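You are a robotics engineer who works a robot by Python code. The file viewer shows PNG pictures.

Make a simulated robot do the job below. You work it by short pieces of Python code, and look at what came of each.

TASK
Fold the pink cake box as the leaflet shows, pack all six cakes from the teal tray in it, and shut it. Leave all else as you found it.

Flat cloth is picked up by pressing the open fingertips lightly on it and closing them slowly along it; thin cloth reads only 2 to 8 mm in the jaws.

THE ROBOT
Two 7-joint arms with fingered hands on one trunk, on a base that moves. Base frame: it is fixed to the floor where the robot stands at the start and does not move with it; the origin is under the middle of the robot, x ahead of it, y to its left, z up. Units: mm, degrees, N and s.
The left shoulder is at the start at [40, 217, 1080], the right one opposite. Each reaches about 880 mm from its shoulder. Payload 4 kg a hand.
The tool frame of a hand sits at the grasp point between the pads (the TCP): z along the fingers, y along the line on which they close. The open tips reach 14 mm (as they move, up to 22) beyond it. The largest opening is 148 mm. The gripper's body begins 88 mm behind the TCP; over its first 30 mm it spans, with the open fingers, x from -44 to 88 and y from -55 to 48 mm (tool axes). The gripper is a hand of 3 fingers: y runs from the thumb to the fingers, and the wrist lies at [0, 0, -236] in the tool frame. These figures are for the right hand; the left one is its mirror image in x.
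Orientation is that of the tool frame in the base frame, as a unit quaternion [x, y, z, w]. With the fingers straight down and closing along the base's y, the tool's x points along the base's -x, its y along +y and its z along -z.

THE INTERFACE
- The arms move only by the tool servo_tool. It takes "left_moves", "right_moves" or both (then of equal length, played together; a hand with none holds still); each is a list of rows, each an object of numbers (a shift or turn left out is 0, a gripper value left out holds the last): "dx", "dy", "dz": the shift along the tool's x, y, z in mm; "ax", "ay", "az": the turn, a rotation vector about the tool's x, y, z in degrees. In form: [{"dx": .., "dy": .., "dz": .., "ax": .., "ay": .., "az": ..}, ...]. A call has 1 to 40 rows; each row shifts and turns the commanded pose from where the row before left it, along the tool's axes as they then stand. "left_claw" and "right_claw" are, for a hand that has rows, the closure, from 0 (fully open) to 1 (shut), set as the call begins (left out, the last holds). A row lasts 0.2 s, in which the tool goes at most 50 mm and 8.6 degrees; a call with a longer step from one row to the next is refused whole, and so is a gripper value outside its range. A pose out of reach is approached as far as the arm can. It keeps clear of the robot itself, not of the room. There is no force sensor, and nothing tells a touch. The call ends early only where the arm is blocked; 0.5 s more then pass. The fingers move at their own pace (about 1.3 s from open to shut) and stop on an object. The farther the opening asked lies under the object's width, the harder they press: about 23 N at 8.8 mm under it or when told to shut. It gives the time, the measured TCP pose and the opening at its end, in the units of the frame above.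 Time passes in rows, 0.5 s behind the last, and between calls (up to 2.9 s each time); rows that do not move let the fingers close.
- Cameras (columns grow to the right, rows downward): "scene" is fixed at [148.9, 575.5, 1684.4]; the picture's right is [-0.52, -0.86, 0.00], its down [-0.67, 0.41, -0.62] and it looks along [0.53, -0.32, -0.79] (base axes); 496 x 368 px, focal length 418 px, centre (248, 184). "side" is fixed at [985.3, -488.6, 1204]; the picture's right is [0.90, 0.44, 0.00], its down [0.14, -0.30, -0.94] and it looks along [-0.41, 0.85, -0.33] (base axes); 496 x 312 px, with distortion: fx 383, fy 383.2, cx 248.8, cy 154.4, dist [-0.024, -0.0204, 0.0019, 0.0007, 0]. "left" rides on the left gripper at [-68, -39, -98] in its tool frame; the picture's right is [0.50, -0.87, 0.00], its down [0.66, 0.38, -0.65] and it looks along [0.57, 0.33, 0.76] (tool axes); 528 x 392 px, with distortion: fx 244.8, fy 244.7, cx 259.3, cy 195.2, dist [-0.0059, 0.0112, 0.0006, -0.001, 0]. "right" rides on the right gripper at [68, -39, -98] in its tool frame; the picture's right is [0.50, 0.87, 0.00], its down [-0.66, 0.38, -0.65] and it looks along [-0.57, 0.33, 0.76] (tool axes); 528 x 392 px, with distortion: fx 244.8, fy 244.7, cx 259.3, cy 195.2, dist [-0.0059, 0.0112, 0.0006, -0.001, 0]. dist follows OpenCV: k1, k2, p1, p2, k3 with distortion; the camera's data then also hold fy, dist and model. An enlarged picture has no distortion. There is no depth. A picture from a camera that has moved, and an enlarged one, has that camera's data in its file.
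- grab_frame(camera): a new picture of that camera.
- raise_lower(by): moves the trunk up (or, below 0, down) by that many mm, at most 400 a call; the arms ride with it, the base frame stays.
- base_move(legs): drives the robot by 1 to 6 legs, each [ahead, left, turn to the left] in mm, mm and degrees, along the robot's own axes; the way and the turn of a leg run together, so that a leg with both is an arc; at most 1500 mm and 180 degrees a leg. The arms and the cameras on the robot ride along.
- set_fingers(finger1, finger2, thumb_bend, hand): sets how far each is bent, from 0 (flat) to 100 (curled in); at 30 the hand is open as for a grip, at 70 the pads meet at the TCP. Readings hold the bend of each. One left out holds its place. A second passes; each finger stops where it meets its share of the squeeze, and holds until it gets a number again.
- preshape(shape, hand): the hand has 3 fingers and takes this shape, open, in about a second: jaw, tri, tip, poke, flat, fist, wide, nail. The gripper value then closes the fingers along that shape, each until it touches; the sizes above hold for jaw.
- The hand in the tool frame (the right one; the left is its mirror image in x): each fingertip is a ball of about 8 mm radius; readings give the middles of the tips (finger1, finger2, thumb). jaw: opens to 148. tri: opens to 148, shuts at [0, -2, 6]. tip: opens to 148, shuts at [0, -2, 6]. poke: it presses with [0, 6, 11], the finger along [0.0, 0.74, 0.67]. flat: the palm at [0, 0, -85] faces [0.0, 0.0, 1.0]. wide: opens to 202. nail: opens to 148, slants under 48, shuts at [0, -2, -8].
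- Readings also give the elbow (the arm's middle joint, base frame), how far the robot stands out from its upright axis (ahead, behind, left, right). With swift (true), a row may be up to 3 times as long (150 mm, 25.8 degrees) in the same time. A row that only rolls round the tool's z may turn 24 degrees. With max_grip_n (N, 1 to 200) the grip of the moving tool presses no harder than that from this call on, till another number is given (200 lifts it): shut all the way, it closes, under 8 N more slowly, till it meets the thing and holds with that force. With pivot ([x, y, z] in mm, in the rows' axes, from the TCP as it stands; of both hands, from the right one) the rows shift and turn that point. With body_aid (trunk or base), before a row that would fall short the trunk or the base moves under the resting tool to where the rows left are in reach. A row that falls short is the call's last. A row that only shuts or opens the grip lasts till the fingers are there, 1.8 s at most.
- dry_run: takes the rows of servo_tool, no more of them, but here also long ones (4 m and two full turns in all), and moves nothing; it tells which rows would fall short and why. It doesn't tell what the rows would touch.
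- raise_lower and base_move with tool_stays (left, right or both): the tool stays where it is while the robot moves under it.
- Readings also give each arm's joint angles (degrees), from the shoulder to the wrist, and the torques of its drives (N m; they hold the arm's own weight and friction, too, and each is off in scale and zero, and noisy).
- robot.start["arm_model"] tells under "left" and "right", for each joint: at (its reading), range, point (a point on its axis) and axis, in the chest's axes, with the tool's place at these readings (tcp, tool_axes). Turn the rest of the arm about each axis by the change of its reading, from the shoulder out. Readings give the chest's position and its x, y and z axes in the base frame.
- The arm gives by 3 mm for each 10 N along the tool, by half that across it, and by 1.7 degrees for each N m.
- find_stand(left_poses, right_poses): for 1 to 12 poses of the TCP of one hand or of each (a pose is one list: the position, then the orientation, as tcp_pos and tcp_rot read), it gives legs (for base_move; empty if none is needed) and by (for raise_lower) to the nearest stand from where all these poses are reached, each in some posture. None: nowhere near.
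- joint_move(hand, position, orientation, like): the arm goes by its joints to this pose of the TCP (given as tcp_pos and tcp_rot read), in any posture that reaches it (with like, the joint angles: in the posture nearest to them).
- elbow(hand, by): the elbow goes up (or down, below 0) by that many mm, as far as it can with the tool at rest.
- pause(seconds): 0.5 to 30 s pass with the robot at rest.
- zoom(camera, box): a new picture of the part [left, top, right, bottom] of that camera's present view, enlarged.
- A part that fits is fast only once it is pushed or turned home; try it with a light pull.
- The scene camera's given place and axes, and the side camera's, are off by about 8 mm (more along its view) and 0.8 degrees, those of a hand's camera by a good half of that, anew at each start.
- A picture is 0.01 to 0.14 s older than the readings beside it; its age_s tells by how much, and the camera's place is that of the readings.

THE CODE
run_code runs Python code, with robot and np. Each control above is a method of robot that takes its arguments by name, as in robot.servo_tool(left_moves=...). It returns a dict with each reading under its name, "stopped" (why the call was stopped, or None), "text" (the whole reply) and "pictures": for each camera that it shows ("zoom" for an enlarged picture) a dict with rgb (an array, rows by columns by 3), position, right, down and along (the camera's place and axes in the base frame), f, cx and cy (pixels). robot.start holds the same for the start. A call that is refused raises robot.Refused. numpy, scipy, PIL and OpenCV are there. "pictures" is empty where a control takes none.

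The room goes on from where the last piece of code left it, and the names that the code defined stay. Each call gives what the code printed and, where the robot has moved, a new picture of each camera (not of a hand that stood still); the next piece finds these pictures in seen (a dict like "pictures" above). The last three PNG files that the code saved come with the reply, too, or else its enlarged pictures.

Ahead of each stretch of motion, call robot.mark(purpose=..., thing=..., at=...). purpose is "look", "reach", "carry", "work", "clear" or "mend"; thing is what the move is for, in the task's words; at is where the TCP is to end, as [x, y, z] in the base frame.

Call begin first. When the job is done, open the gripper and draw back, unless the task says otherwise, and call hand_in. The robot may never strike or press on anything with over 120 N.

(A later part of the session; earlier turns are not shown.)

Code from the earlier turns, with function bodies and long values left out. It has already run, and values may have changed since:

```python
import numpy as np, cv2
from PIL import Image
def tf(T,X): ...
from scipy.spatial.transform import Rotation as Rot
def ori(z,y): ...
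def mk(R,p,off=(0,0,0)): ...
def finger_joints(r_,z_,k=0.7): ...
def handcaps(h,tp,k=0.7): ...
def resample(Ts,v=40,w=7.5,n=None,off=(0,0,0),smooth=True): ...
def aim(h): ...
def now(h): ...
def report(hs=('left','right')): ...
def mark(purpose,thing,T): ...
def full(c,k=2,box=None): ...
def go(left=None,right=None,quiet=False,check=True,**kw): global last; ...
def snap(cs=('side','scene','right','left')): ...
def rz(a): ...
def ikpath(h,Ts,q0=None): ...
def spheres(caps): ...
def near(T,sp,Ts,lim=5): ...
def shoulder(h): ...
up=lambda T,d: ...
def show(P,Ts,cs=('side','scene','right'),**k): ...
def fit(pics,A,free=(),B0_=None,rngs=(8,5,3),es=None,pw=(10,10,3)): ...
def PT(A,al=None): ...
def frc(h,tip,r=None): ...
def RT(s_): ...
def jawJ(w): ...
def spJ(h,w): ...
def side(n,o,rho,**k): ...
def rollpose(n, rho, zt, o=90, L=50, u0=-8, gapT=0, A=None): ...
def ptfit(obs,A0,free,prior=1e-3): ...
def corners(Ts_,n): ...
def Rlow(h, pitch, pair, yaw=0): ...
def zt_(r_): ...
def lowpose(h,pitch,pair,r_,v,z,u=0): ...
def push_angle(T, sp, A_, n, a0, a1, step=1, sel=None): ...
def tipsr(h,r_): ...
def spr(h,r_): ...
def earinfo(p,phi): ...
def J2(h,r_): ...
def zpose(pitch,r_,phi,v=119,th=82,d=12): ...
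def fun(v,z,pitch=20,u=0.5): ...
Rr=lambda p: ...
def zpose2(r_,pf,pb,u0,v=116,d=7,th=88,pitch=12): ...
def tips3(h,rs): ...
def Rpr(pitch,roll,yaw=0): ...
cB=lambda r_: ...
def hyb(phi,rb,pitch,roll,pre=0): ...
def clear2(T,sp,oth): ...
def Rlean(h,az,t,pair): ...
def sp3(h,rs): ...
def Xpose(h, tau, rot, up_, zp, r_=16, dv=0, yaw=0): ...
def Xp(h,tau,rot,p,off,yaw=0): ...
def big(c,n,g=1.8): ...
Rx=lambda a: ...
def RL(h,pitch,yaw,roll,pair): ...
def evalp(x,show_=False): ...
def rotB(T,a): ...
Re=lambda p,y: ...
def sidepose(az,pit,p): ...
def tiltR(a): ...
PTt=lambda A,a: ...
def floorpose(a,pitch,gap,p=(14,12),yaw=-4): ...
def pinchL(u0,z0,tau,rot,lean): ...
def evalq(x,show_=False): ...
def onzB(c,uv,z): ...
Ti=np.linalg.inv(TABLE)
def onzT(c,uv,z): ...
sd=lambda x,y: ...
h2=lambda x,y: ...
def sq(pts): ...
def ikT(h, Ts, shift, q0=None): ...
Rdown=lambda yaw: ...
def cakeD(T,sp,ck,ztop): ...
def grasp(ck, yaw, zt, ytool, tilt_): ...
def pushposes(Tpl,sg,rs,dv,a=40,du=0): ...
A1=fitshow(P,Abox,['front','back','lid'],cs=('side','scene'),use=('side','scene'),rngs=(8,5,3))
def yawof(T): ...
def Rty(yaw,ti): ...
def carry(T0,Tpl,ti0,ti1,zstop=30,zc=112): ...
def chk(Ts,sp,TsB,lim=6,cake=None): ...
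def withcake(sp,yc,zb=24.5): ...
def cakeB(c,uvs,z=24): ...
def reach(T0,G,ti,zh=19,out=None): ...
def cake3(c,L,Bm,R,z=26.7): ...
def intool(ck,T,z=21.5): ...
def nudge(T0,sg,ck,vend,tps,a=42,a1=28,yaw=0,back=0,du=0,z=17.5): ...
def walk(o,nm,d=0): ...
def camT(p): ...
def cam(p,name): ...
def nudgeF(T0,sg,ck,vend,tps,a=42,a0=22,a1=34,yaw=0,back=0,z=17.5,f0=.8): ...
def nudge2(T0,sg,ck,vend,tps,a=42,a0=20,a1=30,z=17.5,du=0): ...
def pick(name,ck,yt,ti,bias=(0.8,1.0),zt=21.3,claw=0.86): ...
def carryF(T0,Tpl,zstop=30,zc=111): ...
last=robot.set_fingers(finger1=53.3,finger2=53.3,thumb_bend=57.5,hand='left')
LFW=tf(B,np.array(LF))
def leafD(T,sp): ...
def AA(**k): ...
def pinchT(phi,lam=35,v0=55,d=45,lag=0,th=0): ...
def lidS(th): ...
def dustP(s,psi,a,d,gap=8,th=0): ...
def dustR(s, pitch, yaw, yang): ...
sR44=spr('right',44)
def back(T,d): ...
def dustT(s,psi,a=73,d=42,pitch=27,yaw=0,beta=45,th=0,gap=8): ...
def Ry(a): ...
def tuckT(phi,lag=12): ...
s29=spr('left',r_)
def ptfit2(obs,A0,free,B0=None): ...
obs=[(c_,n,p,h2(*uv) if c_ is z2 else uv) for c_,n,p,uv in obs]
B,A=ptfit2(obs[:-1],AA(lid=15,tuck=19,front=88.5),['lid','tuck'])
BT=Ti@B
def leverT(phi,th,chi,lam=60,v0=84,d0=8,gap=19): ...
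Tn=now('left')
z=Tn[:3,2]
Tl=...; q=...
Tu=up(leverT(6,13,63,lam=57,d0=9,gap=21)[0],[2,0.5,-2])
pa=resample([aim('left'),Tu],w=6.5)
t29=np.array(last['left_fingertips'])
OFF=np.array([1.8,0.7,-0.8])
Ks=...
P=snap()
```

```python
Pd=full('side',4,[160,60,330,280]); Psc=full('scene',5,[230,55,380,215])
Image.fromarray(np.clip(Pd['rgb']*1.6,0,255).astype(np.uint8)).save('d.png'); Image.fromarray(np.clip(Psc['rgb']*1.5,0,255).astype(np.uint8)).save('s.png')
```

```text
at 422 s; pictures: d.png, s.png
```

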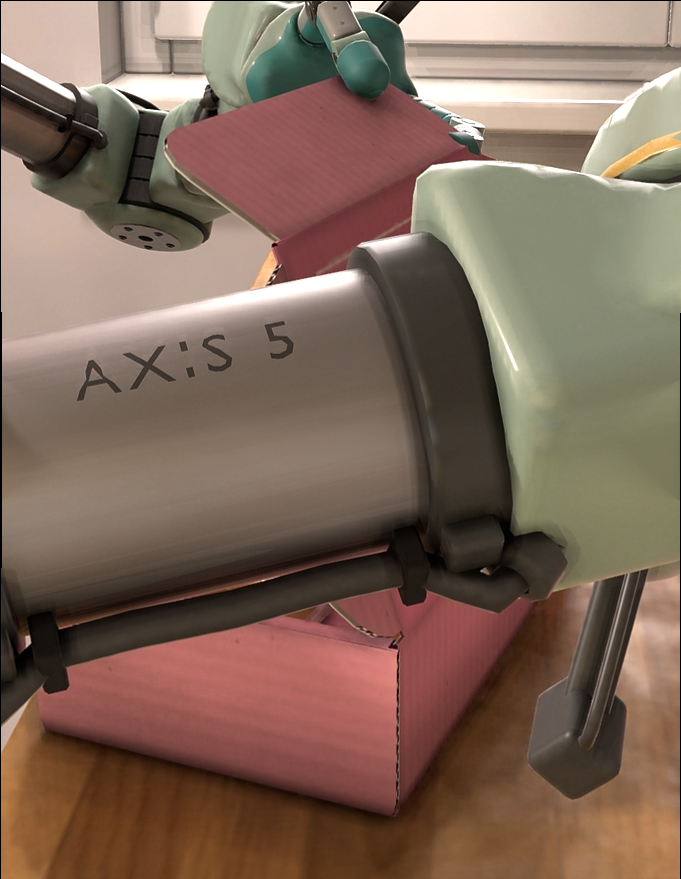

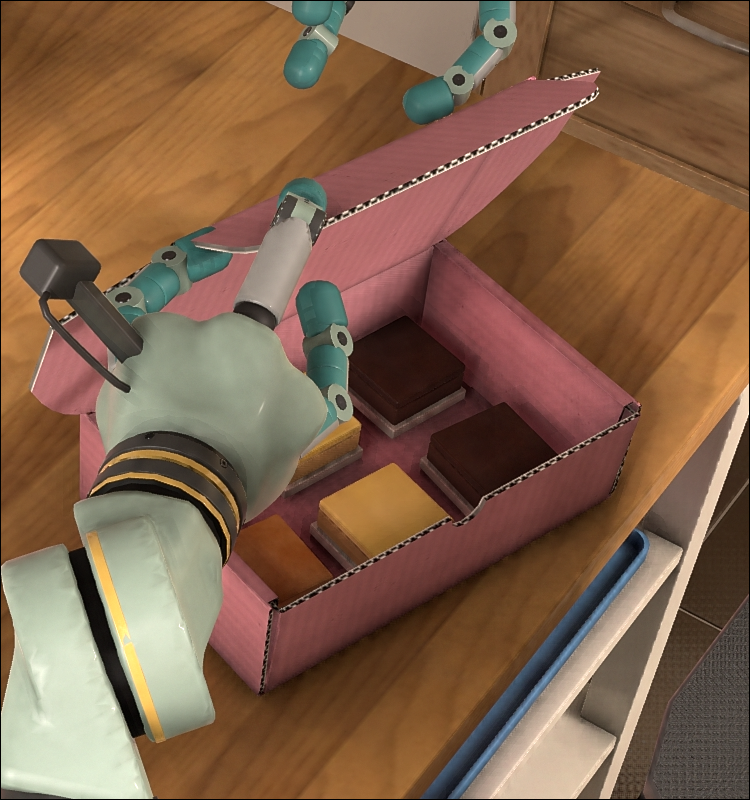

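```python
S,D=Psc,Pd
obs=[(S,'base',(-77,118,-3),(260,695)),(S,'front',(-143,114),(277,611)),(S,'front',(-143,-114),(639,411)),(S,'back',(143.5,-114),(439,241)),(S,'lid',(291,-106),(531,77)),(S,'dR',(264,-164),(599,70)),(S,'dL',(264,164),(55,318)),(S,'dL',(209,164),(31,390)),
(D,'base',(77,-118,-3),(396,818)),(D,'base',(-77,-118,-3),(43,729)),(D,'oR',(77,-184.5,-3),(399,650)),(D,'lid',(291,-106),(274,245)),(D,'lid',(291,106),(466,147)),(D,'tuck',(353,-81.5),(168,136))]
B,A=ptfit2(obs,AA(lid=21,tuck=40),['lid','tuck','dL','dR']); BT=Ti@B; TB=np.linalg.inv(BT)
def boxpos(): return (BT[:2,3].round(1).tolist(),round(np.degrees(np.arctan2(BT[1,0],BT[0,0])),1))
print(boxpos(),shoulder('left').round(),shoulder('right').round(),tf(np.linalg.inv(B),LFW).round())
Tt=PT(A); print((tf(np.linalg.inv(Tt['tuck'])@now('left'),last['left_fingertips'])-[291,0,-1.5]).round(1)); report(); show(P,Tt,('left','right'))
```

```text
dB [ 8.8 -6.2 -4.7] {'lid': 19.8, 'tuck': 39.1, 'dL': 0.2, 'dR': -1.3} res [[0.2, 2.0], [1.3, -1.1], [-0.9, -0.0], [-1.2, 0.3], [1.3, 1.7], [-0.7, 0.5], [-1.1, 5.3], [-0.2, -0.3], [-0.6, 2.6], [-1.2, 1.9], [-0.9, 2.8], [0.2, 3.0], [4.4, -0.4], [0.8, 0.3]]
([-30.9, -28.7], np.float64(-18.3)) [-475.  139.  282.] [-339. -272.  282.] [[209. 323. 259.]
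 [ 68. 277.   1.]
 [-60. 672.   0.]]
[[ 9.9 90.9  7.8]
 [35.2 63.3 37.6]
 [50.2 68.5 -7.9]]
left tcp [-11.4  78.8 210.9] off aim [-1.3 -1.  -0.1] [-0.2  0.8 -0. ] w 41.0 bend [59.0, 59.0, 59.0]
   tips [[13.5, 90.9, 203.2], [-23.5, 63.3, 190.8], [-12.9, 68.5, 237.5]] q [43.9, 42.3, -40.1, 128.3, -110.8, 38.6, -33.9] 
   tq [12.48, 4.1, 6.47, 2.78, -0.2, -1.1, -0.43] tool tips [[-23.9, 14.8, 6.0], [23.9, 13.6, 6.0], [-0.5, -27.9, 5.9]]
right tcp [147.2 -99.8 153.3] off aim [-0.3  0.   1.4] [ 0.3 -0.   0.4] w 71.3 bend [50.0, 51.0, 51.0]
   tips [[107.3, -114.0, 140.6], [148.6, -73.1, 189.0], [179.0, -96.3, 122.6]] q [75.2, 50.4, -66.8, 72.5, -70.3, 93.8, 31.9] 
   tq [17.34, 3.43, 6.71, 0.81, 1.02, 0.23, -0.15] tool tips [[37.8, 22.2, 6.2], [-37.8, 22.8, 5.9], [0.1, -43.8, 6.9]]
at 422 s; pictures: a.png, b.png
```

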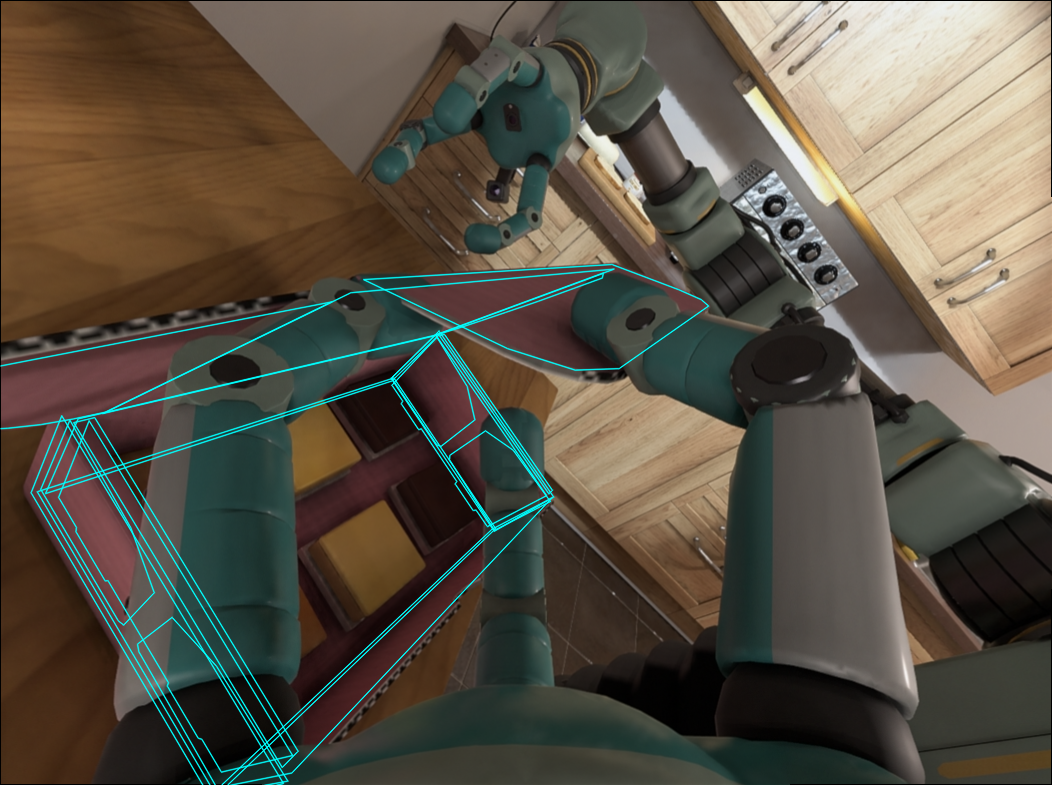

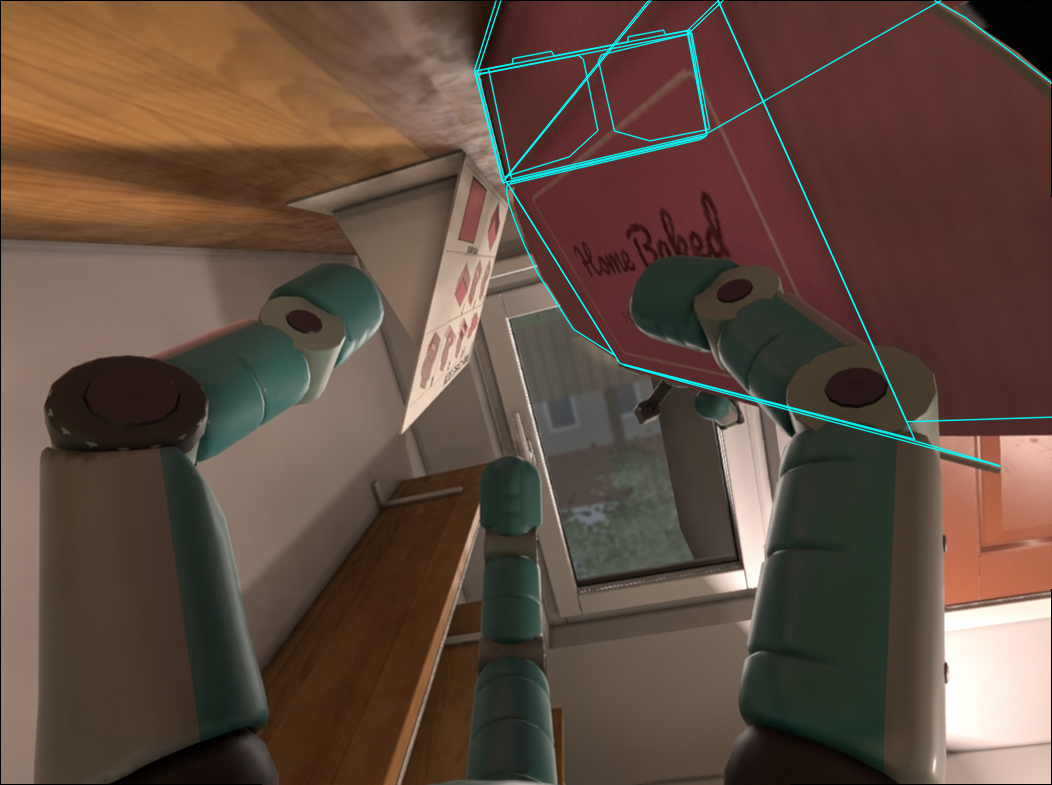

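```python
Acur=dict(A); Acur.update(dL=0,dR=0); Tt=PT(Acur)
tC=np.array([[7,4,6],[-7,4,6],[0,-8,6.]]); sC=spheres(handcaps('right',tC,0.55)); J=finger_joints(8,6,.55); print(J.round(1))
dip=np.array([0,-J[2][0],J[2][1]])
for pitch in (35,45,55):
    R=dustR(-1,pitch,-8,90); Th=mk(R,[-12,-113.3,68+8.5],(dip+tC[2])/2)
    print(pitch,tf(Th,[tC[2],dip,[0,-J[1][0],J[1][1]]]).round(1).tolist(),near(Th,sC,Tt,12),ikpath('right',[Th,Th])[-1])
R=dustR(-1,48,-8,90); Th=mk(R,[-12,-113.3,68+8.5],dip*.6+tC[2]*.4); aR=aim('right')
K=[aR,mk(dustR(-1,33,10,125),[125,-192,165]),mk(dustR(-1,42,0,102),[45,-212,140]),up(Th,[0,-35,28]),up(Th,[0,-2,9])]
pR=resample(K,v=[26,26,24,14],w=7); print(len(pR),np.array([T[:3,3] for T in pR]).round().tolist()); print(chk(pR[:5],sR44,Tt,14),chk(pR[5:],sC,Tt,14)); print(ikpath('right',pR)[::3])
```

```text
[[ 38.  -86. ]
 [ 38.4 -38. ]
 [ 22.1  -8.2]
 [  8.    6. ]]
35 [[-10.6, -103.5, 78.2], [-13.4, -123.1, 74.8], [-18.1, -156.5, 78.5]] {('f2m', 'eFR'): 9.5, ('f2t', 'eFR'): 11.0, ('f2m', 'oR'): -0.9, ('f2t', 'oR'): -0.1, ('f2m', 'sR'): -0.9, ('f2t', 'sR'): -0.1, ('f2m', 'iR'): 4.0, ('f2t', 'iR'): 0.9} [  37.   69.  -40.  136. -111.   55.  158.    0.]
45 [[-10.6, -103.4, 76.5], [-13.4, -123.2, 76.5], [-17.9, -155.5, 86.1]] {('f2m', 'eFR'): 11.0, ('f2t', 'eFR'): 11.5, ('palm', 'dR'): 8.7, ('f2m', 'oR'): 0.6, ('f2t', 'oR'): 0.6, ('f2m', 'sR'): 0.6, ('f2t', 'sR'): 0.5, ('f2m', 'iR'): 5.1, ('f2t', 'iR'): 0.6} [  44.   62.  -39.  136. -120.   77.  158.    0.]
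55 [[-10.6, -103.6, 74.7], [-13.4, -123.0, 78.3], [-17.6, -153.2, 93.3]] {('f2t', 'eFR'): 11.5, ('f1p', 'dR'): 8.6, ('palm', 'dR'): 3.8, ('f2m', 'oR'): 2.0, ('f2t', 'oR'): 0.9, ('f1t', 'sR'): 12.0, ('f2m', 'sR'): 2.0, ('f2t', 'sR'): -0.2, ('f1t', 'iR'): 12.0, ('f2m', 'iR'): 6.1, ('f2t', 'iR'): -0.2} [  56.   57.  -47.  135. -125.   92.  159.    0.]
17 [[147.0, -100.0, 152.0], [145.0, -131.0, 158.0], [140.0, -159.0, 162.0], [133.0, -180.0, 164.0], [124.0, -193.0, 165.0], [112.0, -199.0, 163.0], [95.0, -205.0, 158.0], [75.0, -209.0, 151.0], [57.0, -211.0, 144.0], [41.0, -211.0, 138.0], [24.0, -200.0, 133.0], [8.0, -179.0, 127.0], [-4.0, -155.0, 121.0], [-10.0, -136.0, 114.0], [-10.0, -123.0, 108.0], [-10.0, -111.0, 101.0], [-10.0, -102.0, 95.0]]
{} {('f1m', 'dR'): 3.4, ('f1p', 'dR'): 2.4, ('palm', 'dR'): 5.8, ('f2m', 'oR'): 9.1, ('f2t', 'oR'): 9.5, ('f2m', 'sR'): 9.1, ('f2t', 'sR'): 9.2, ('f2m', 'iR'): 12.0, ('f2t', 'iR'): 9.2}
[[  75.   50.  -67.   72.  -71.   94.   32.    0.]
 [  75.   63.  -66.   83.  -71.   90.   47.    0.]
 [  74.   74.  -67.   99.  -72.   79.   74.    0.]
 [  73.   82.  -68.  117.  -77.   69.  106.    0.]
 [  74.   78.  -69.  133.  -97.   62.  147.    0.]
 [  73.   69.  -71.  136. -111.   64.  165.    0.]]
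at 422 s; pictures: none, as the robot has not moved
```

```python
e0=np.array([.866,.5,0]); dip0=e0*J[2][0]+[0,0,J[2][1]]; cp=dip0*.55+tC[0]*.45
R=dustR(-1,47,-4,150); Th=mk(R,[-20,-113.3,68+8.7],cp); print(tf(Th,[tC[0],dip0,tC[1],tC[2]]).round(1).tolist(),'cam',tf(Th,[68,-39,-98]).round(),near(Th,sC,Tt,14))
K=[aR,mk(dustR(-1,32,10,138),[122,-190,162]),mk(dustR(-1,40,3,146),[35,-210,138]),up(Th,[-3,-35,26]),up(Th,[0,-1,7])]
pR=resample(K,v=[30,30,26,14],w=7); print(len(pR),np.array([T[:3,3] for T in pR]).round().tolist()); print(chk(pR[:5],sR44,Tt,14),chk(pR[5:],sC,Tt,14)); print(ikpath('right',pR)[::2])
```

```text
[[-12.8, -105.7, 73.6], [-25.9, -119.6, 79.2], [-5.2, -97.3, 81.9], [1.1, -106.6, 73.7]] cam [ -15. -231.   99.] {('f0m', 'eFR'): 7.2, ('f0t', 'eFR'): 8.4, ('f0m', 'oR'): 1.6, ('f0t', 'oR'): 1.3, ('f2m', 'oR'): 2.5, ('f2t', 'oR'): 0.6, ('f0m', 'sR'): 1.6, ('f0t', 'sR'): -1.1, ('f1t', 'sR'): 10.5, ('f2m', 'sR'): 2.5, ('f2t', 'sR'): -1.6, ('f0m', 'iR'): 4.4, ('f0t', 'iR'): -1.1, ('f1t', 'iR'): 10.5, ('f2m', 'iR'): 6.1, ('f2t', 'iR'): -1.6}
14 [[147.0, -100.0, 152.0], [144.0, -136.0, 158.0], [137.0, -166.0, 161.0], [126.0, -186.0, 162.0], [109.0, -197.0, 160.0], [78.0, -205.0, 153.0], [47.0, -209.0, 143.0], [27.0, -208.0, 134.0], [10.0, -190.0, 125.0], [-3.0, -165.0, 116.0], [-9.0, -143.0, 107.0], [-9.0, -129.0, 100.0], [-8.0, -118.0, 94.0], [-6.0, -108.0, 88.0]]
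{} {('f0t', 'oR'): 7.3, ('f2t', 'oR'): 6.8, ('f0t', 'sR'): 5.0, ('f2t', 'sR'): 4.9, ('f0t', 'iR'): 5.0, ('f2t', 'iR'): 4.9, ('f0m', 'oR'): 8.6, ('f2m', 'oR'): 9.3, ('f0m', 'sR'): 8.6, ('f2m', 'sR'): 9.3, ('f0m', 'iR'): 10.9, ('f2m', 'iR'): 12.2}
[[  75.   50.  -67.   72.  -71.   94.   32.    0.]
 [  75.   61.  -66.   80.  -71.   91.   35.    0.]
 [  73.   70.  -64.   93.  -71.   84.   42.    0.]
 [  70.   80.  -65.  111.  -72.   72.   52.    0.]
 [  69.   82.  -66.  124.  -81.   64.   67.    0.]
 [  70.   75.  -68.  133.  -99.   63.   90.    0.]
 [  70.   70.  -69.  133. -105.   62.   95.    0.]]
at 422 s; pictures: none, as the robot has not moved
```

```python
dipT=np.array([0,-J[2][0],J[2][1]]); cp=(dip0+dipT)*.25+(tC[0]+tC[2])*.25
R=dustR(-1,27,-2,150); Th=mk(R,[-18,-113.3,68+8.7],cp); print(tf(Th,[tC[0],dip0,tC[2],dipT]).round(1).tolist(),'cam',tf(Th,[68,-39,-98]).round(),near(Th,sC,Tt,14))
K=[aR,mk(dustR(-1,27,12,138),[122,-192,160]),mk(dustR(-1,27,5,146),[35,-208,128]),up(Th,[-3,-38,22]),up(Th,[0,-1,7])]
pR=resample(K,v=[30,32,28,14],w=7); print(len(pR),np.array([T[:3,3] for T in pR]).round().tolist()); print(chk(pR[:5],sR44,Tt,14),chk(pR[5:],sC,Tt,14)); print(ikpath('right',pR)[::2])
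```

```text
[[-24.7, -105.2, 76.6], [-37.4, -120.5, 76.8], [-10.8, -105.6, 76.6], [0.9, -121.9, 76.8]] cam [ -22. -232.   58.] {('f0m', 'eFR'): 4.3, ('f0t', 'eFR'): 5.0, ('f2t', 'eFR'): 13.8, ('f0m', 'oR'): -0.5, ('f0t', 'oR'): 0.8, ('f2m', 'oR'): 0.1, ('f2t', 'oR'): 0.8, ('f0m', 'sR'): -0.5, ('f0t', 'sR'): 0.7, ('f1t', 'sR'): 13.7, ('f2m', 'sR'): 0.1, ('f2t', 'sR'): 0.7, ('f0m', 'iR'): 3.2, ('f0t', 'iR'): 0.8, ('f1t', 'iR'): 13.7, ('f2m', 'iR'): 4.2, ('f2t', 'iR'): 0.7}
14 [[147.0, -100.0, 152.0], [145.0, -136.0, 157.0], [137.0, -166.0, 159.0], [127.0, -187.0, 160.0], [112.0, -196.0, 158.0], [83.0, -203.0, 148.0], [51.0, -207.0, 134.0], [27.0, -206.0, 125.0], [4.0, -190.0, 117.0], [-14.0, -165.0, 111.0], [-21.0, -146.0, 104.0], [-21.0, -132.0, 99.0], [-20.0, -120.0, 94.0], [-18.0, -110.0, 90.0]]
{} {('f0t', 'oR'): 7.7, ('f2t', 'oR'): 7.7, ('f0t', 'sR'): 7.7, ('f2t', 'sR'): 7.7, ('f0t', 'iR'): 7.7, ('f2t', 'iR'): 7.7, ('f0m', 'eFR'): 11.2, ('f0t', 'eFR'): 12.0, ('f0m', 'oR'): 6.5, ('f2m', 'oR'): 6.9, ('f0m', 'sR'): 6.5, ('f2m', 'sR'): 6.9, ('f0m', 'iR'): 9.3, ('f2m', 'iR'): 10.1}
[[ 75.  50. -67.  72. -71.  94.  32.   0.]
 [ 73.  60. -65.  78. -68.  93.  31.   0.]
 [ 69.  69. -63.  88. -64.  85.  34.   0.]
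 [ 60.  80. -63. 106. -56.  67.  35.   0.]
 [ 56.  86. -65. 121. -53.  49.  40.   0.]
 [ 55.  84. -68. 131. -66.  33.  61.   0.]
 [ 57.  79. -71. 132. -75.  31.  71.   0.]]
at 422 s; pictures: none, as the robot has not moved
```

```python
mark('reach','pink cake box',Th)
go(right=pR,right_claw=1.0)
P=snap(('right','side','scene')); show(P,Tt,('right','scene'))
Tn=now('right'); sCn=spheres(handcaps('right',np.array(last['right_fingertips']),0.55)); print(near(Tn,sCn,Tt,10),frc('right',cp))
```

```text
t 425.1
right tcp [ -17.8 -111.4   90. ] off aim [ 0.  -1.5  0.1] [-0.1 -0.1  0.2] w 0.0 bend [70.0, 70.0, 70.0]
   tips [[-24.8, -108.7, 84.0], [-18.7, -101.6, 92.4], [-13.3, -107.4, 85.0]] q [55.3, 77.5, -69.4, 132.0, -79.0, 31.0, 74.0] 
   tq [9.51, 5.8, 6.26, 0.79, 0.39, -0.5, -0.07] tool tips [[7.2, 4.0, 5.0], [-5.1, 4.3, 7.6], [0.0, -5.1, 6.0]]
{('f0m', 'oR'): 7.1, ('f0t', 'oR'): 7.9, ('f2m', 'oR'): 8.8, ('f2t', 'oR'): 9.3, ('f0m', 'sR'): 7.1, ('f0t', 'sR'): 7.9, ('f2m', 'sR'): 8.8, ('f2t', 'sR'): 9.1, ('f0t', 'iR'): 8.1, ('f2t', 'iR'): 9.1} [-1.1 -2.3  0.7]
at 425 s; pictures: scene, right, side, a.png, b.png
```

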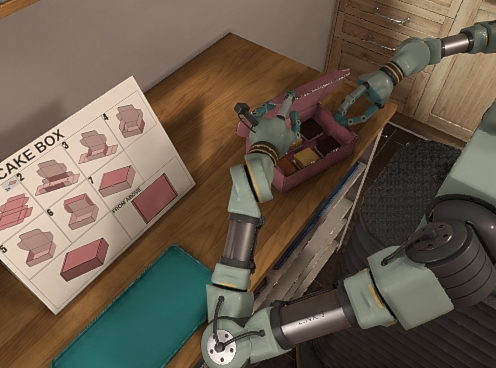

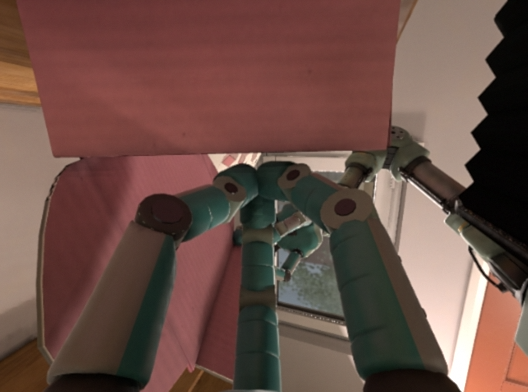

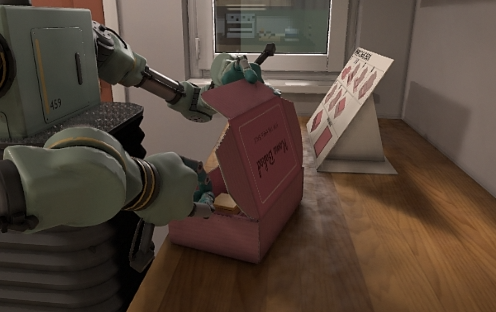

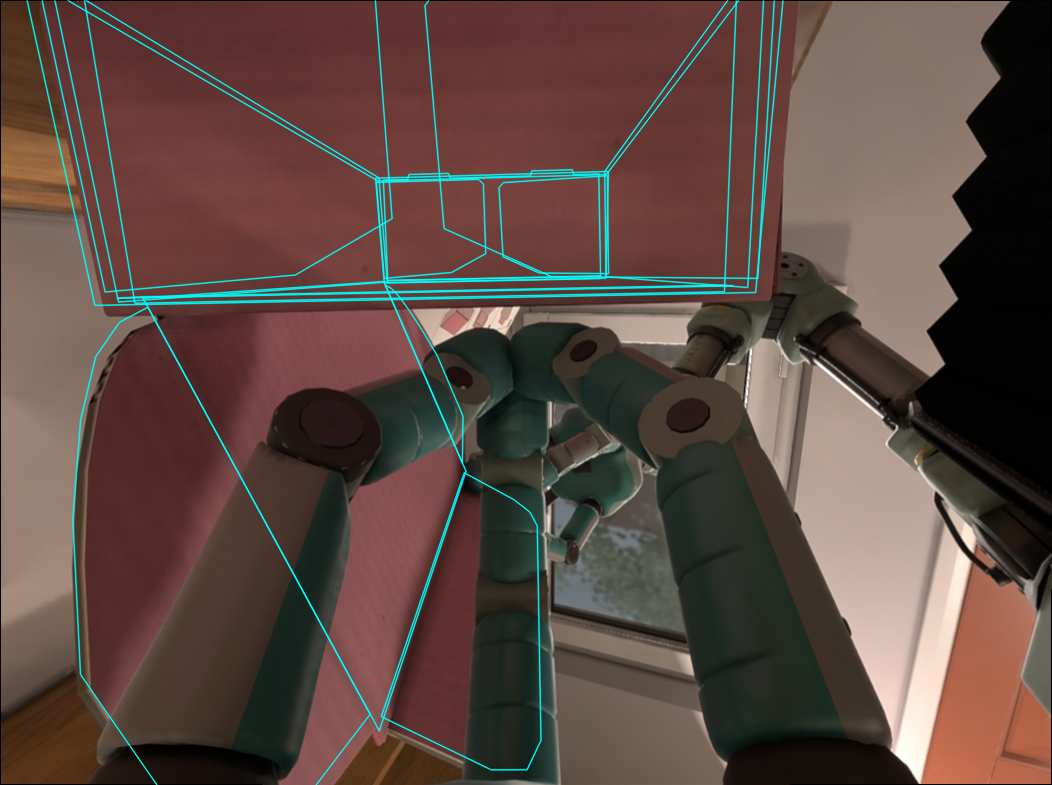

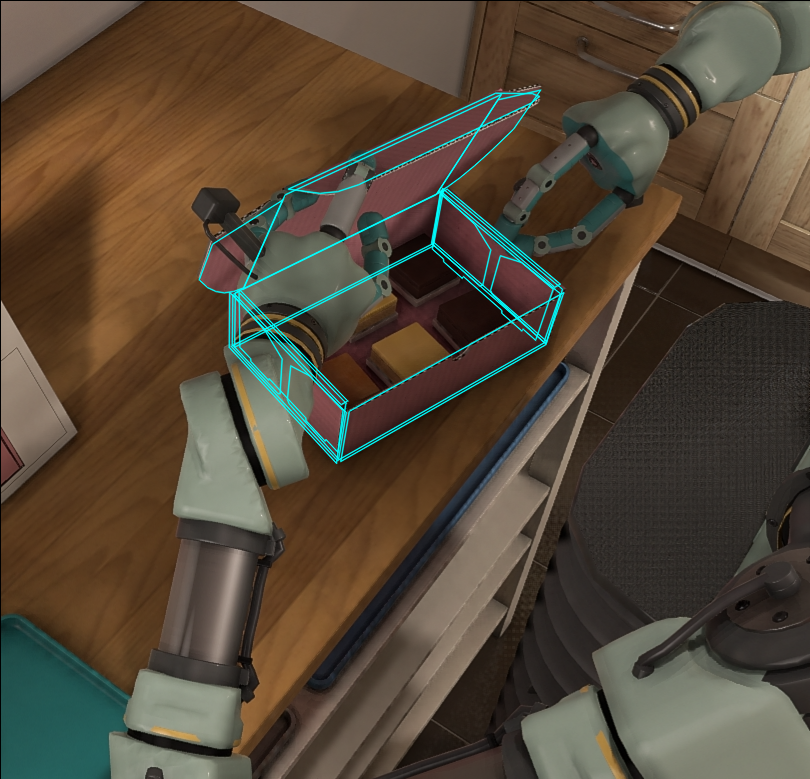

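```python
aR=aim('right'); Tp_=up(aR,[0,4,-17])
mark('work','pink cake box',Tp_)
go(right=resample([aR,up(aR,[0,4,-6]),Tp_],v=[5,3.5])); print(frc('right',cp))
P=snap(('right','side','scene')); show(P,Tt,('right','side'))
```

```text
t 426.6
right tcp [ -17.  -106.5   80. ] off aim [ 0.8 -0.6  7.1] [-0.1 -0.   0.2] w 0.0 bend [71.0, 70.0, 70.0]
   tips [[-23.4, -102.3, 77.0], [-17.6, -97.3, 83.0], [-13.0, -101.7, 76.3]] q [54.0, 76.4, -69.9, 130.9, -79.5, 29.9, 73.4] 
   tq [3.86, 6.38, 0.75, -0.45, -0.53, 1.66, -0.43] tool tips [[4.0, 5.2, 5.0], [-5.5, 4.2, 6.8], [-1.0, -3.8, 6.1]]
[ 0.1 -1.8 15.9]
at 427 s; pictures: scene, right, side, a.png, b.png
```

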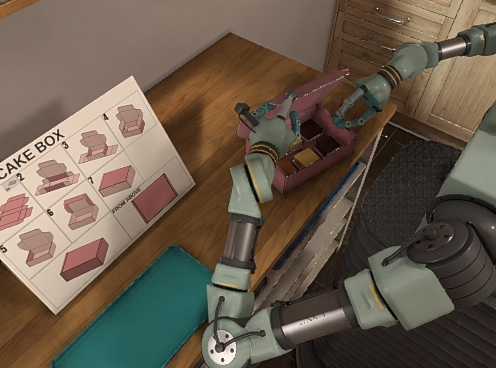

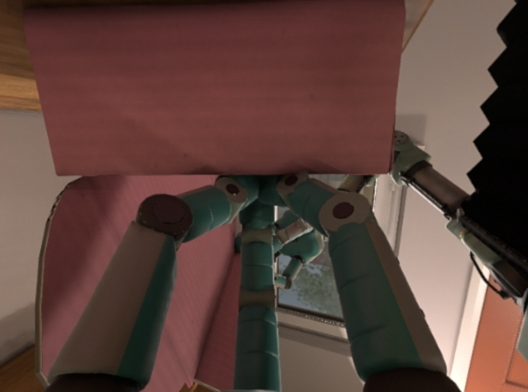

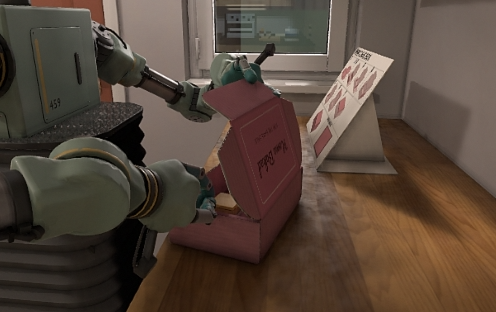

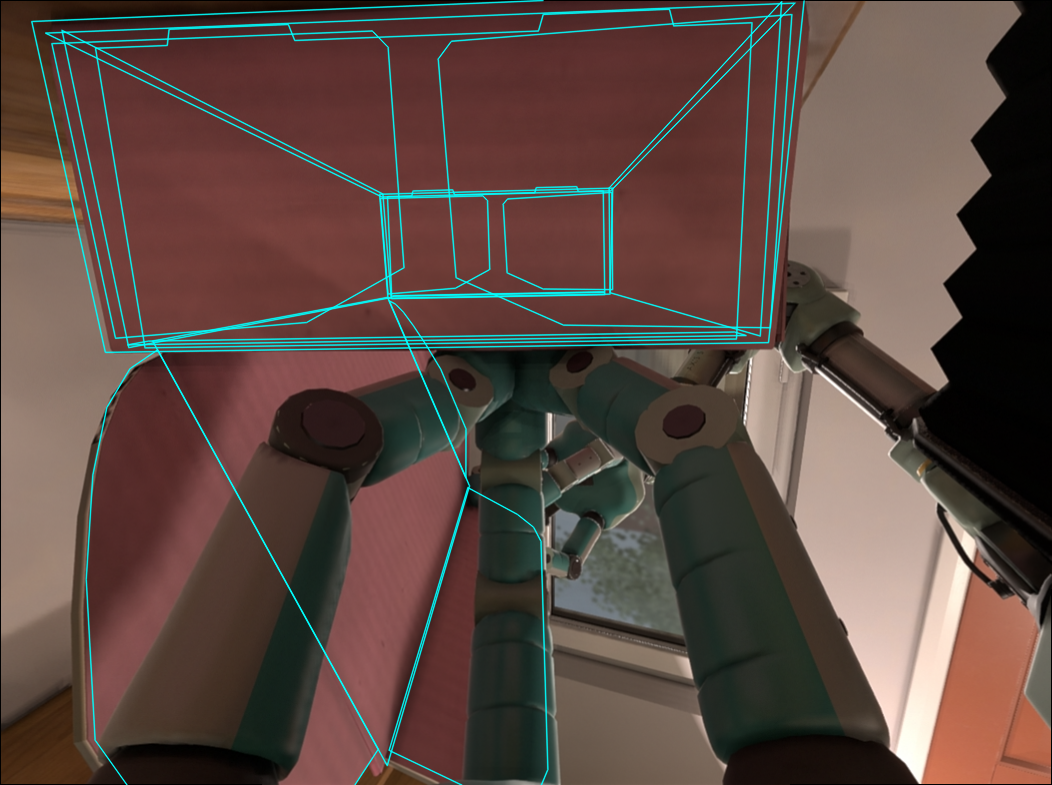

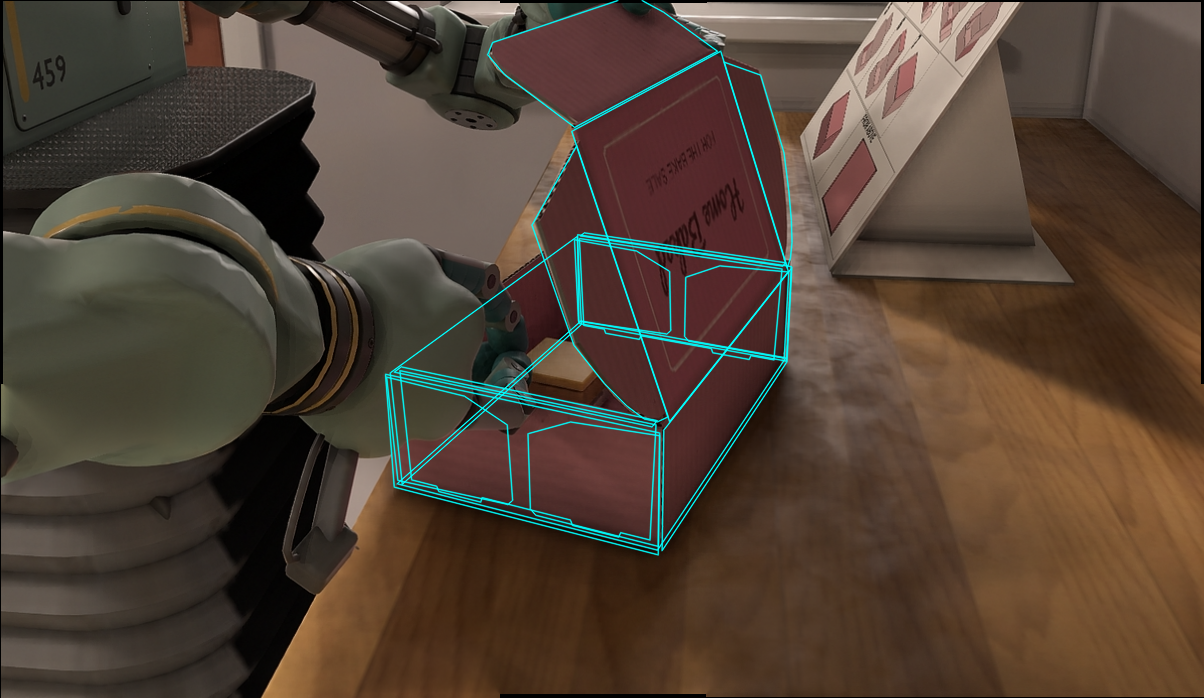

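```python
t29=np.array(last['left_fingertips']); s29=spheres(handcaps('left',t29,0.55))
def leverT(phi,th,chi,lam=52,v0=90,d0=10,gap=16):
    Tt=PT(AA(tuck=phi,lid=th))['tuck']; l=np.radians(lam)
    R0_=Ry(-chi)@ori([0,-np.sin(l),-np.cos(l)],[-1,0,0]); n=Tt[:3,2]; e=Tt[:3,0]; best=None
    for rho in np.arange(-120,120,.25):
        w=R0_@rz(rho)@(t29[0]-t29[2]); sc=abs(w@n-gap)+(100 if w@e>0 else 0)
        if best is None or sc<best[0]: best=(sc,rho)
    return mk(R0_@rz(best[1]),tf(Tt,[291+d0,v0,-1.5+gap/2]),t29[0])
Tn=now('left'); z=Tn[:3,2]; chi0=np.degrees(np.arctan2(z[0],-z[2])); lam0=np.degrees(np.arcsin(-z[1])); print(chi0,lam0)
T=leverT(39.1,19.8,chi0,lam0,90.9,9.9,15.7); print((T[:3,3]-Tn[:3,3]).round(1),np.degrees(Rot.from_matrix(Tn[:3,:3].T@T[:3,:3]).as_rotvec()).round(1))
OFF=aim('left')[:3,3]-Tn[:3,3]; Ks=[aim('left')]
for th,ph,chi,d0 in ((17.5,50,chi0+3,10.5),(14.5,63,chi0+7,12),(12,77,chi0+11,13.5),(10,92,chi0+14,15)):
    T=leverT(ph,th,chi,lam0,90,d0,16); Ts_=PT(AA(tuck=ph,lid=th)); print(T[:3,3].round(1),(tf(np.linalg.inv(Ts_['tuck'])@T,t29)-[291,0,-1.5]).round().tolist(),near(T,s29,Ts_,1)); Ks.append(up(T,OFF+[0,0,-1.5]))
pa=resample(Ks,w=6); print(ikpath('left',pa)[-1])
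mark('work','tuck flap of the lid',Ks[-1])
go(left=pa); print(frc('left',[0,-3,6]),frc('right',cp))
P=snap(); show(P,PT(AA(lid=10,tuck=92)),('left','side','scene'))
```

```text
85.29866718001395 52.186043335781605
[-1.   0.3 -1.8] [ 0.   0.  -2.9]
[ -7.6  77.2 206.9] [[10.0, 90.0, 8.0], [38.0, 62.0, 38.0], [50.0, 66.0, -8.0]] {('f0t', 'tuck'): -0.4, ('f2t', 'tuck'): -1.9}
[ -1.   77.2 202.7] [[12.0, 90.0, 8.0], [40.0, 63.0, 39.0], [50.0, 65.0, -8.0]] {('f0t', 'tuck'): -0.4, ('f2t', 'tuck'): -1.9}
[  5.6  77.2 196.7] [[14.0, 90.0, 8.0], [42.0, 65.0, 39.0], [51.0, 63.0, -8.0]] {('f0m', 'tuck'): 0.2, ('f0t', 'tuck'): -1.0, ('f2t', 'tuck'): -1.7}
[ 12.8  77.7 189.3] [[15.0, 90.0, 8.0], [46.0, 67.0, 39.0], [51.0, 62.0, -8.0]] {('f0m', 'tuck'): -0.9, ('f0t', 'tuck'): -1.9, ('f2t', 'tuck'): -1.7}
[ 37.  38. -40. 118. -89.  29. -92.   0.]
t 428.4
left tcp [ 12.6  80.9 189.1] off aim [-1.3  1.4  2.6] [-0.6  0.1  0.2] w 39.5 bend [60.0, 59.0, 60.0]
   tips [[35.1, 92.7, 199.8], [13.5, 70.5, 163.0], [-1.5, 65.6, 207.3]] q [38.5, 39.4, -42.5, 119.7, -89.2, 25.4, -89.2] 
   tq [11.63, 4.31, 4.86, 2.15, -0.29, -0.05, -0.2] tool tips [[-24.2, 11.9, 5.5], [23.9, 13.6, 6.0], [0.4, -27.1, 5.4]]
[-3.   2.3  1.3] [ 1.3 -1.9 15.9]
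at 428 s; pictures: scene, left, side, a.png, b.png, c.png
```

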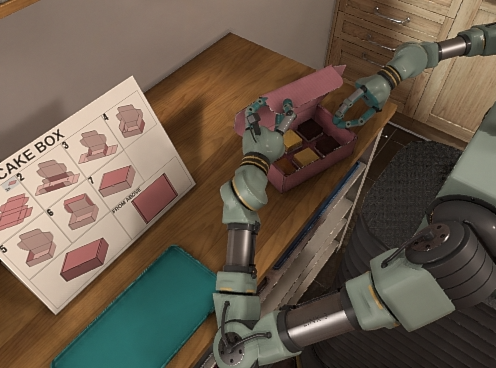

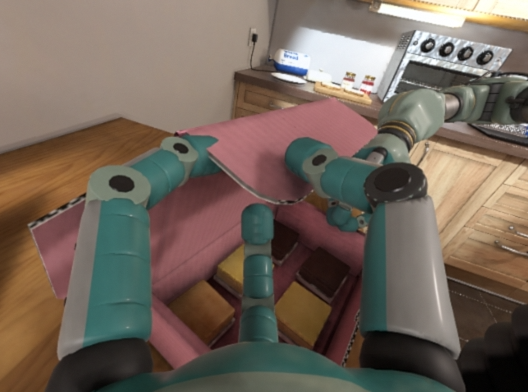

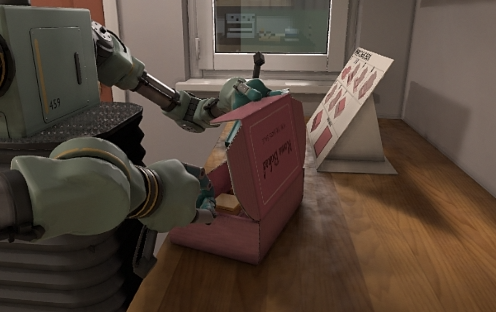

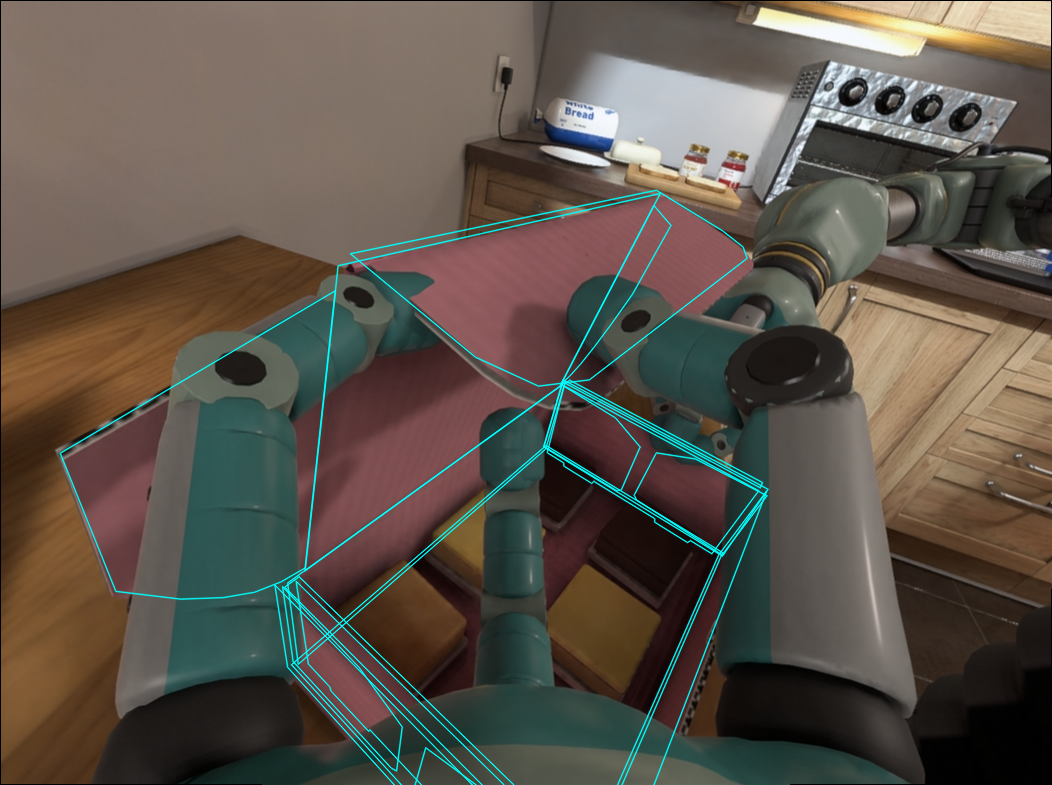

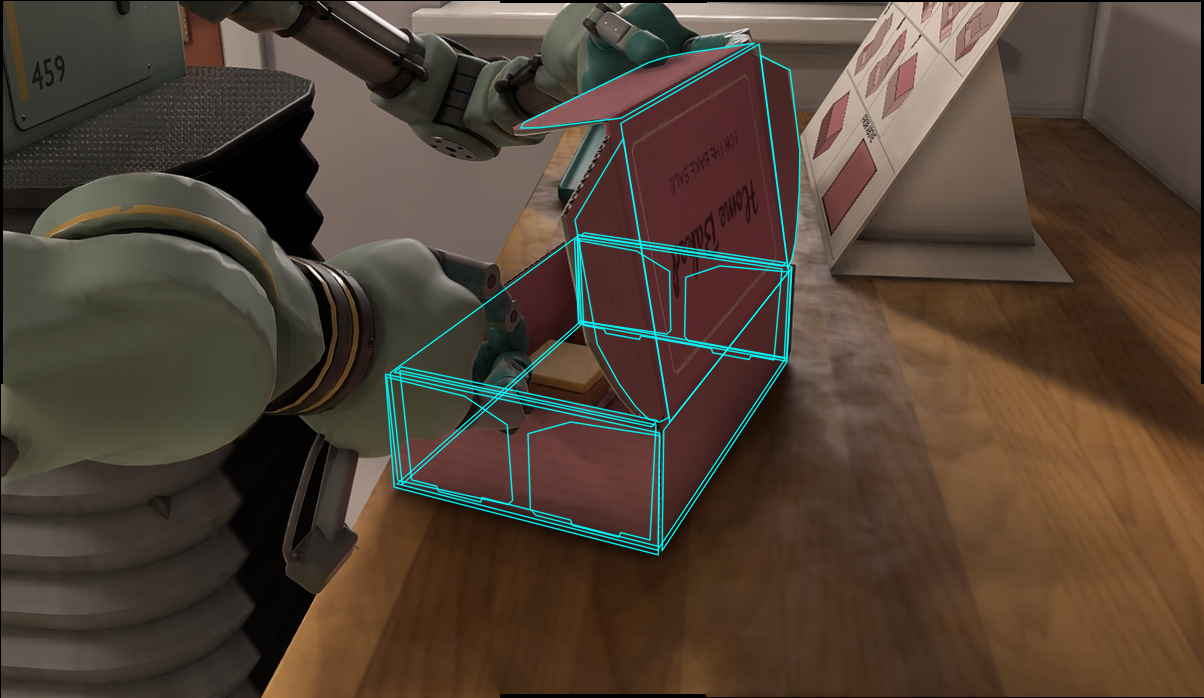

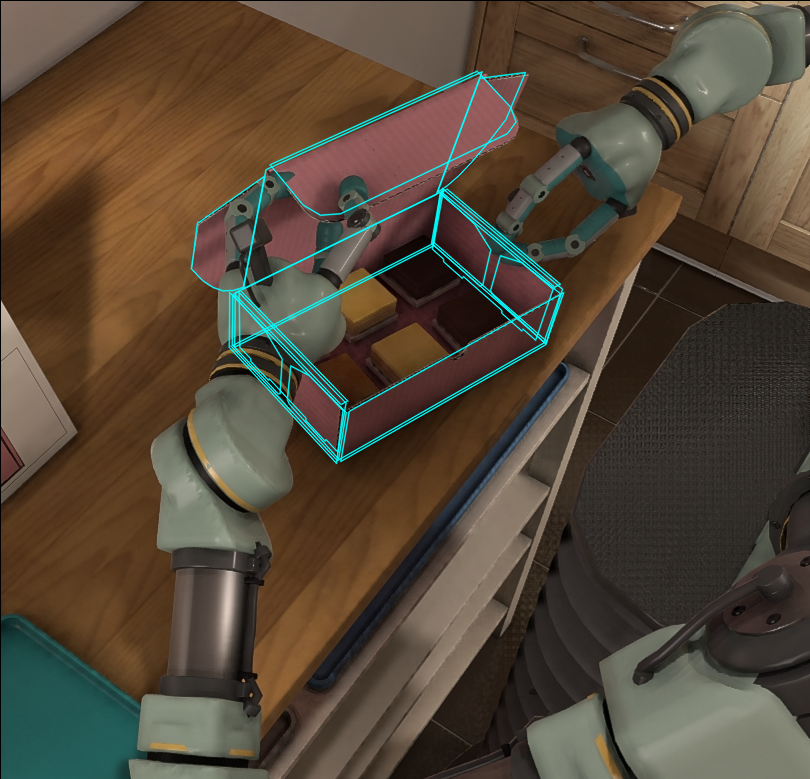

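```python
Bs=B.copy(); Bn,A=fit([P[c] for c in ('side','scene','left')],AA(lid=11.3,tuck=90),free=['lid','tuck'],rngs=(5,3)); print((np.linalg.inv(B)@Bn).round(2)[:2])
t29=np.array(last['left_fingertips']); s29=spheres(handcaps('left',t29,0.55)); Tn=now('left')
pt=tf(np.linalg.inv(PT(A)['tuck'])@Tn,t29)-[291,0,-1.5]; print(pt.round(1))
def thumbT(ph,th,roll=0,d=None):
    p=tf(PT(AA(tuck=ph,lid=th))['tuck'],[291+(d or pt[2,0]),pt[2,1],pt[2,2]-1.5]); return mk(Tn[:3,:3]@rz(roll),p,t29[2])
for ph,th,roll in ((A['tuck'],A['lid'],0),(102,11,3),(114,10.5,3),(127,10,0)):
    T=thumbT(ph,th,roll); Ts_=PT(AA(tuck=ph,lid=th)); print(T[:3,3].round(1),(tf(np.linalg.inv(Ts_['lid'])@T,t29)-[143.5,0,-1.5]).round().tolist(),near(T,s29,Ts_,5))
```

```text
box on table [-31.3 -27.1] -18.83 [(47, 0.41), (84, 0.78), (23, 0.37)] {'back': 90, 'lid': 11.2, 'front': 88, 'eFR': 90, 'eBR': 90, 'eFL': 90, 'eBL': 90, 'oR': 90, 'sR': 90, 'iR': 90, 'oL': 90, 'sL': 90, 'iL': 90, 'tuck': 92.2}
[[ 1.    0.01  0.   -0.87]
 [-0.01  1.    0.    1.38]]
[[14.5 92.7  7.7]
 [44.  70.5 38.5]
 [48.3 65.6 -8. ]]
[ 12.6  80.9 189.1] [[139.0, 93.0, 14.0], [107.0, 70.0, 42.0], [154.0, 66.0, 49.0]] {('f0m', 'lid'): 2.3, ('f0t', 'lid'): 3.2, ('f0m', 'tuck'): 1.7, ('f0t', 'tuck'): -1.0, ('f2t', 'tuck'): -1.2, ('f0m', 'dL'): 0.7, ('f0t', 'dL'): 2.7}
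[ 15.   81.6 182.2] [[133.0, 93.0, 14.0], [99.0, 72.0, 41.0], [145.0, 66.0, 49.0]] {('f0m', 'lid'): 2.3, ('f0t', 'lid'): 3.0, ('f0m', 'tuck'): 3.8, ('f0t', 'tuck'): 2.1, ('f2t', 'tuck'): -1.3, ('f0m', 'dL'): 0.3, ('f0t', 'dL'): 2.3}
[ 19.5  81.6 173.2] [[124.0, 93.0, 12.0], [89.0, 72.0, 39.0], [135.0, 66.0, 47.0]] {('f0m', 'lid'): 0.9, ('f0t', 'lid'): 1.4, ('f2t', 'tuck'): -1.3, ('f0m', 'dL'): -1.3, ('f0t', 'dL'): 0.7}
[ 25.7  80.9 163.2] [[111.0, 93.0, 9.0], [79.0, 70.0, 36.0], [125.0, 66.0, 43.0]] {('f0m', 'lid'): -2.1, ('f0t', 'lid'): -2.2, ('f2t', 'tuck'): -1.4, ('f0p', 'dL'): 3.9, ('f0m', 'dL'): -4.9, ('f0t', 'dL'): -2.9}
at 428 s; pictures: none, as the robot has not moved
```

```python
OFF=aim('left')[:3,3]-Tn[:3,3]; Ks=[aim('left')]
for ph,th,roll,dz in ((103,11,-1,-.5),(115,10.7,-5,-1),(127,10.5,-11,-1.5)):
    T=thumbT(ph,th,roll,d=49); print(near(T,s29,PT(AA(tuck=ph,lid=th)),3)); Ks.append(up(T,OFF+[0,0,dz]))
mark('work','tuck flap of the lid',Ks[-1])
go(left=resample(Ks,v=7)); print(frc('left',t29[2]),frc('right',cp))
P=snap(); Bn,A=fit([P[c] for c in ('side','scene','left')],AA(lid=10.5,tuck=125),free=['lid','tuck'],rngs=(8,4,3)); show(P,PT(A),('left','side'))
```

```text
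{('f2t', 'tuck'): -1.3, ('f0m', 'dL'): 1.7}
{('f0m', 'lid'): 2.1, ('f2t', 'tuck'): -1.4, ('f0m', 'dL'): 0.8, ('f0t', 'dL'): 2.8}
{('f0m', 'lid'): -0.4, ('f0t', 'lid'): 1.1, ('f2t', 'tuck'): -1.5, ('f0m', 'dL'): -1.4, ('f0t', 'dL'): 0.6}
t 430.1
left tcp [ 20.3  75.1 158.8] off aim [-2.4 -1.7  4.3] [-0.1 -0.7  0.2] w 41.3 bend [58.0, 59.0, 59.0]
   tips [[46.6, 88.7, 162.8], [17.5, 61.7, 134.3], [9.0, 61.7, 182.6]] q [34.8, 36.6, -42.1, 116.0, -83.9, 25.9, -89.3] 
   tq [9.75, 4.61, 4.69, 1.65, -0.19, 0.05, -0.06] tool tips [[-25.0, 15.2, 5.8], [23.9, 13.6, 6.0], [-0.7, -28.9, 6.4]]
[-2.4  0.6  3.5] [ 0.5 -2.5 16.7]
box on table [-31.  -26.6] -18.9 [(49, 0.7), (95, 0.47), (22, 0.96)] {'back': 90, 'lid': 8.9, 'front': 88, 'eFR': 90, 'eBR': 90, 'eFL': 90, 'eBL': 90, 'oR': 90, 'sR': 90, 'iR': 90, 'oL': 90, 'sL': 90, 'iL': 90, 'tuck': 123.4}
at 430 s; pictures: scene, left, side, a.png, b.png
```

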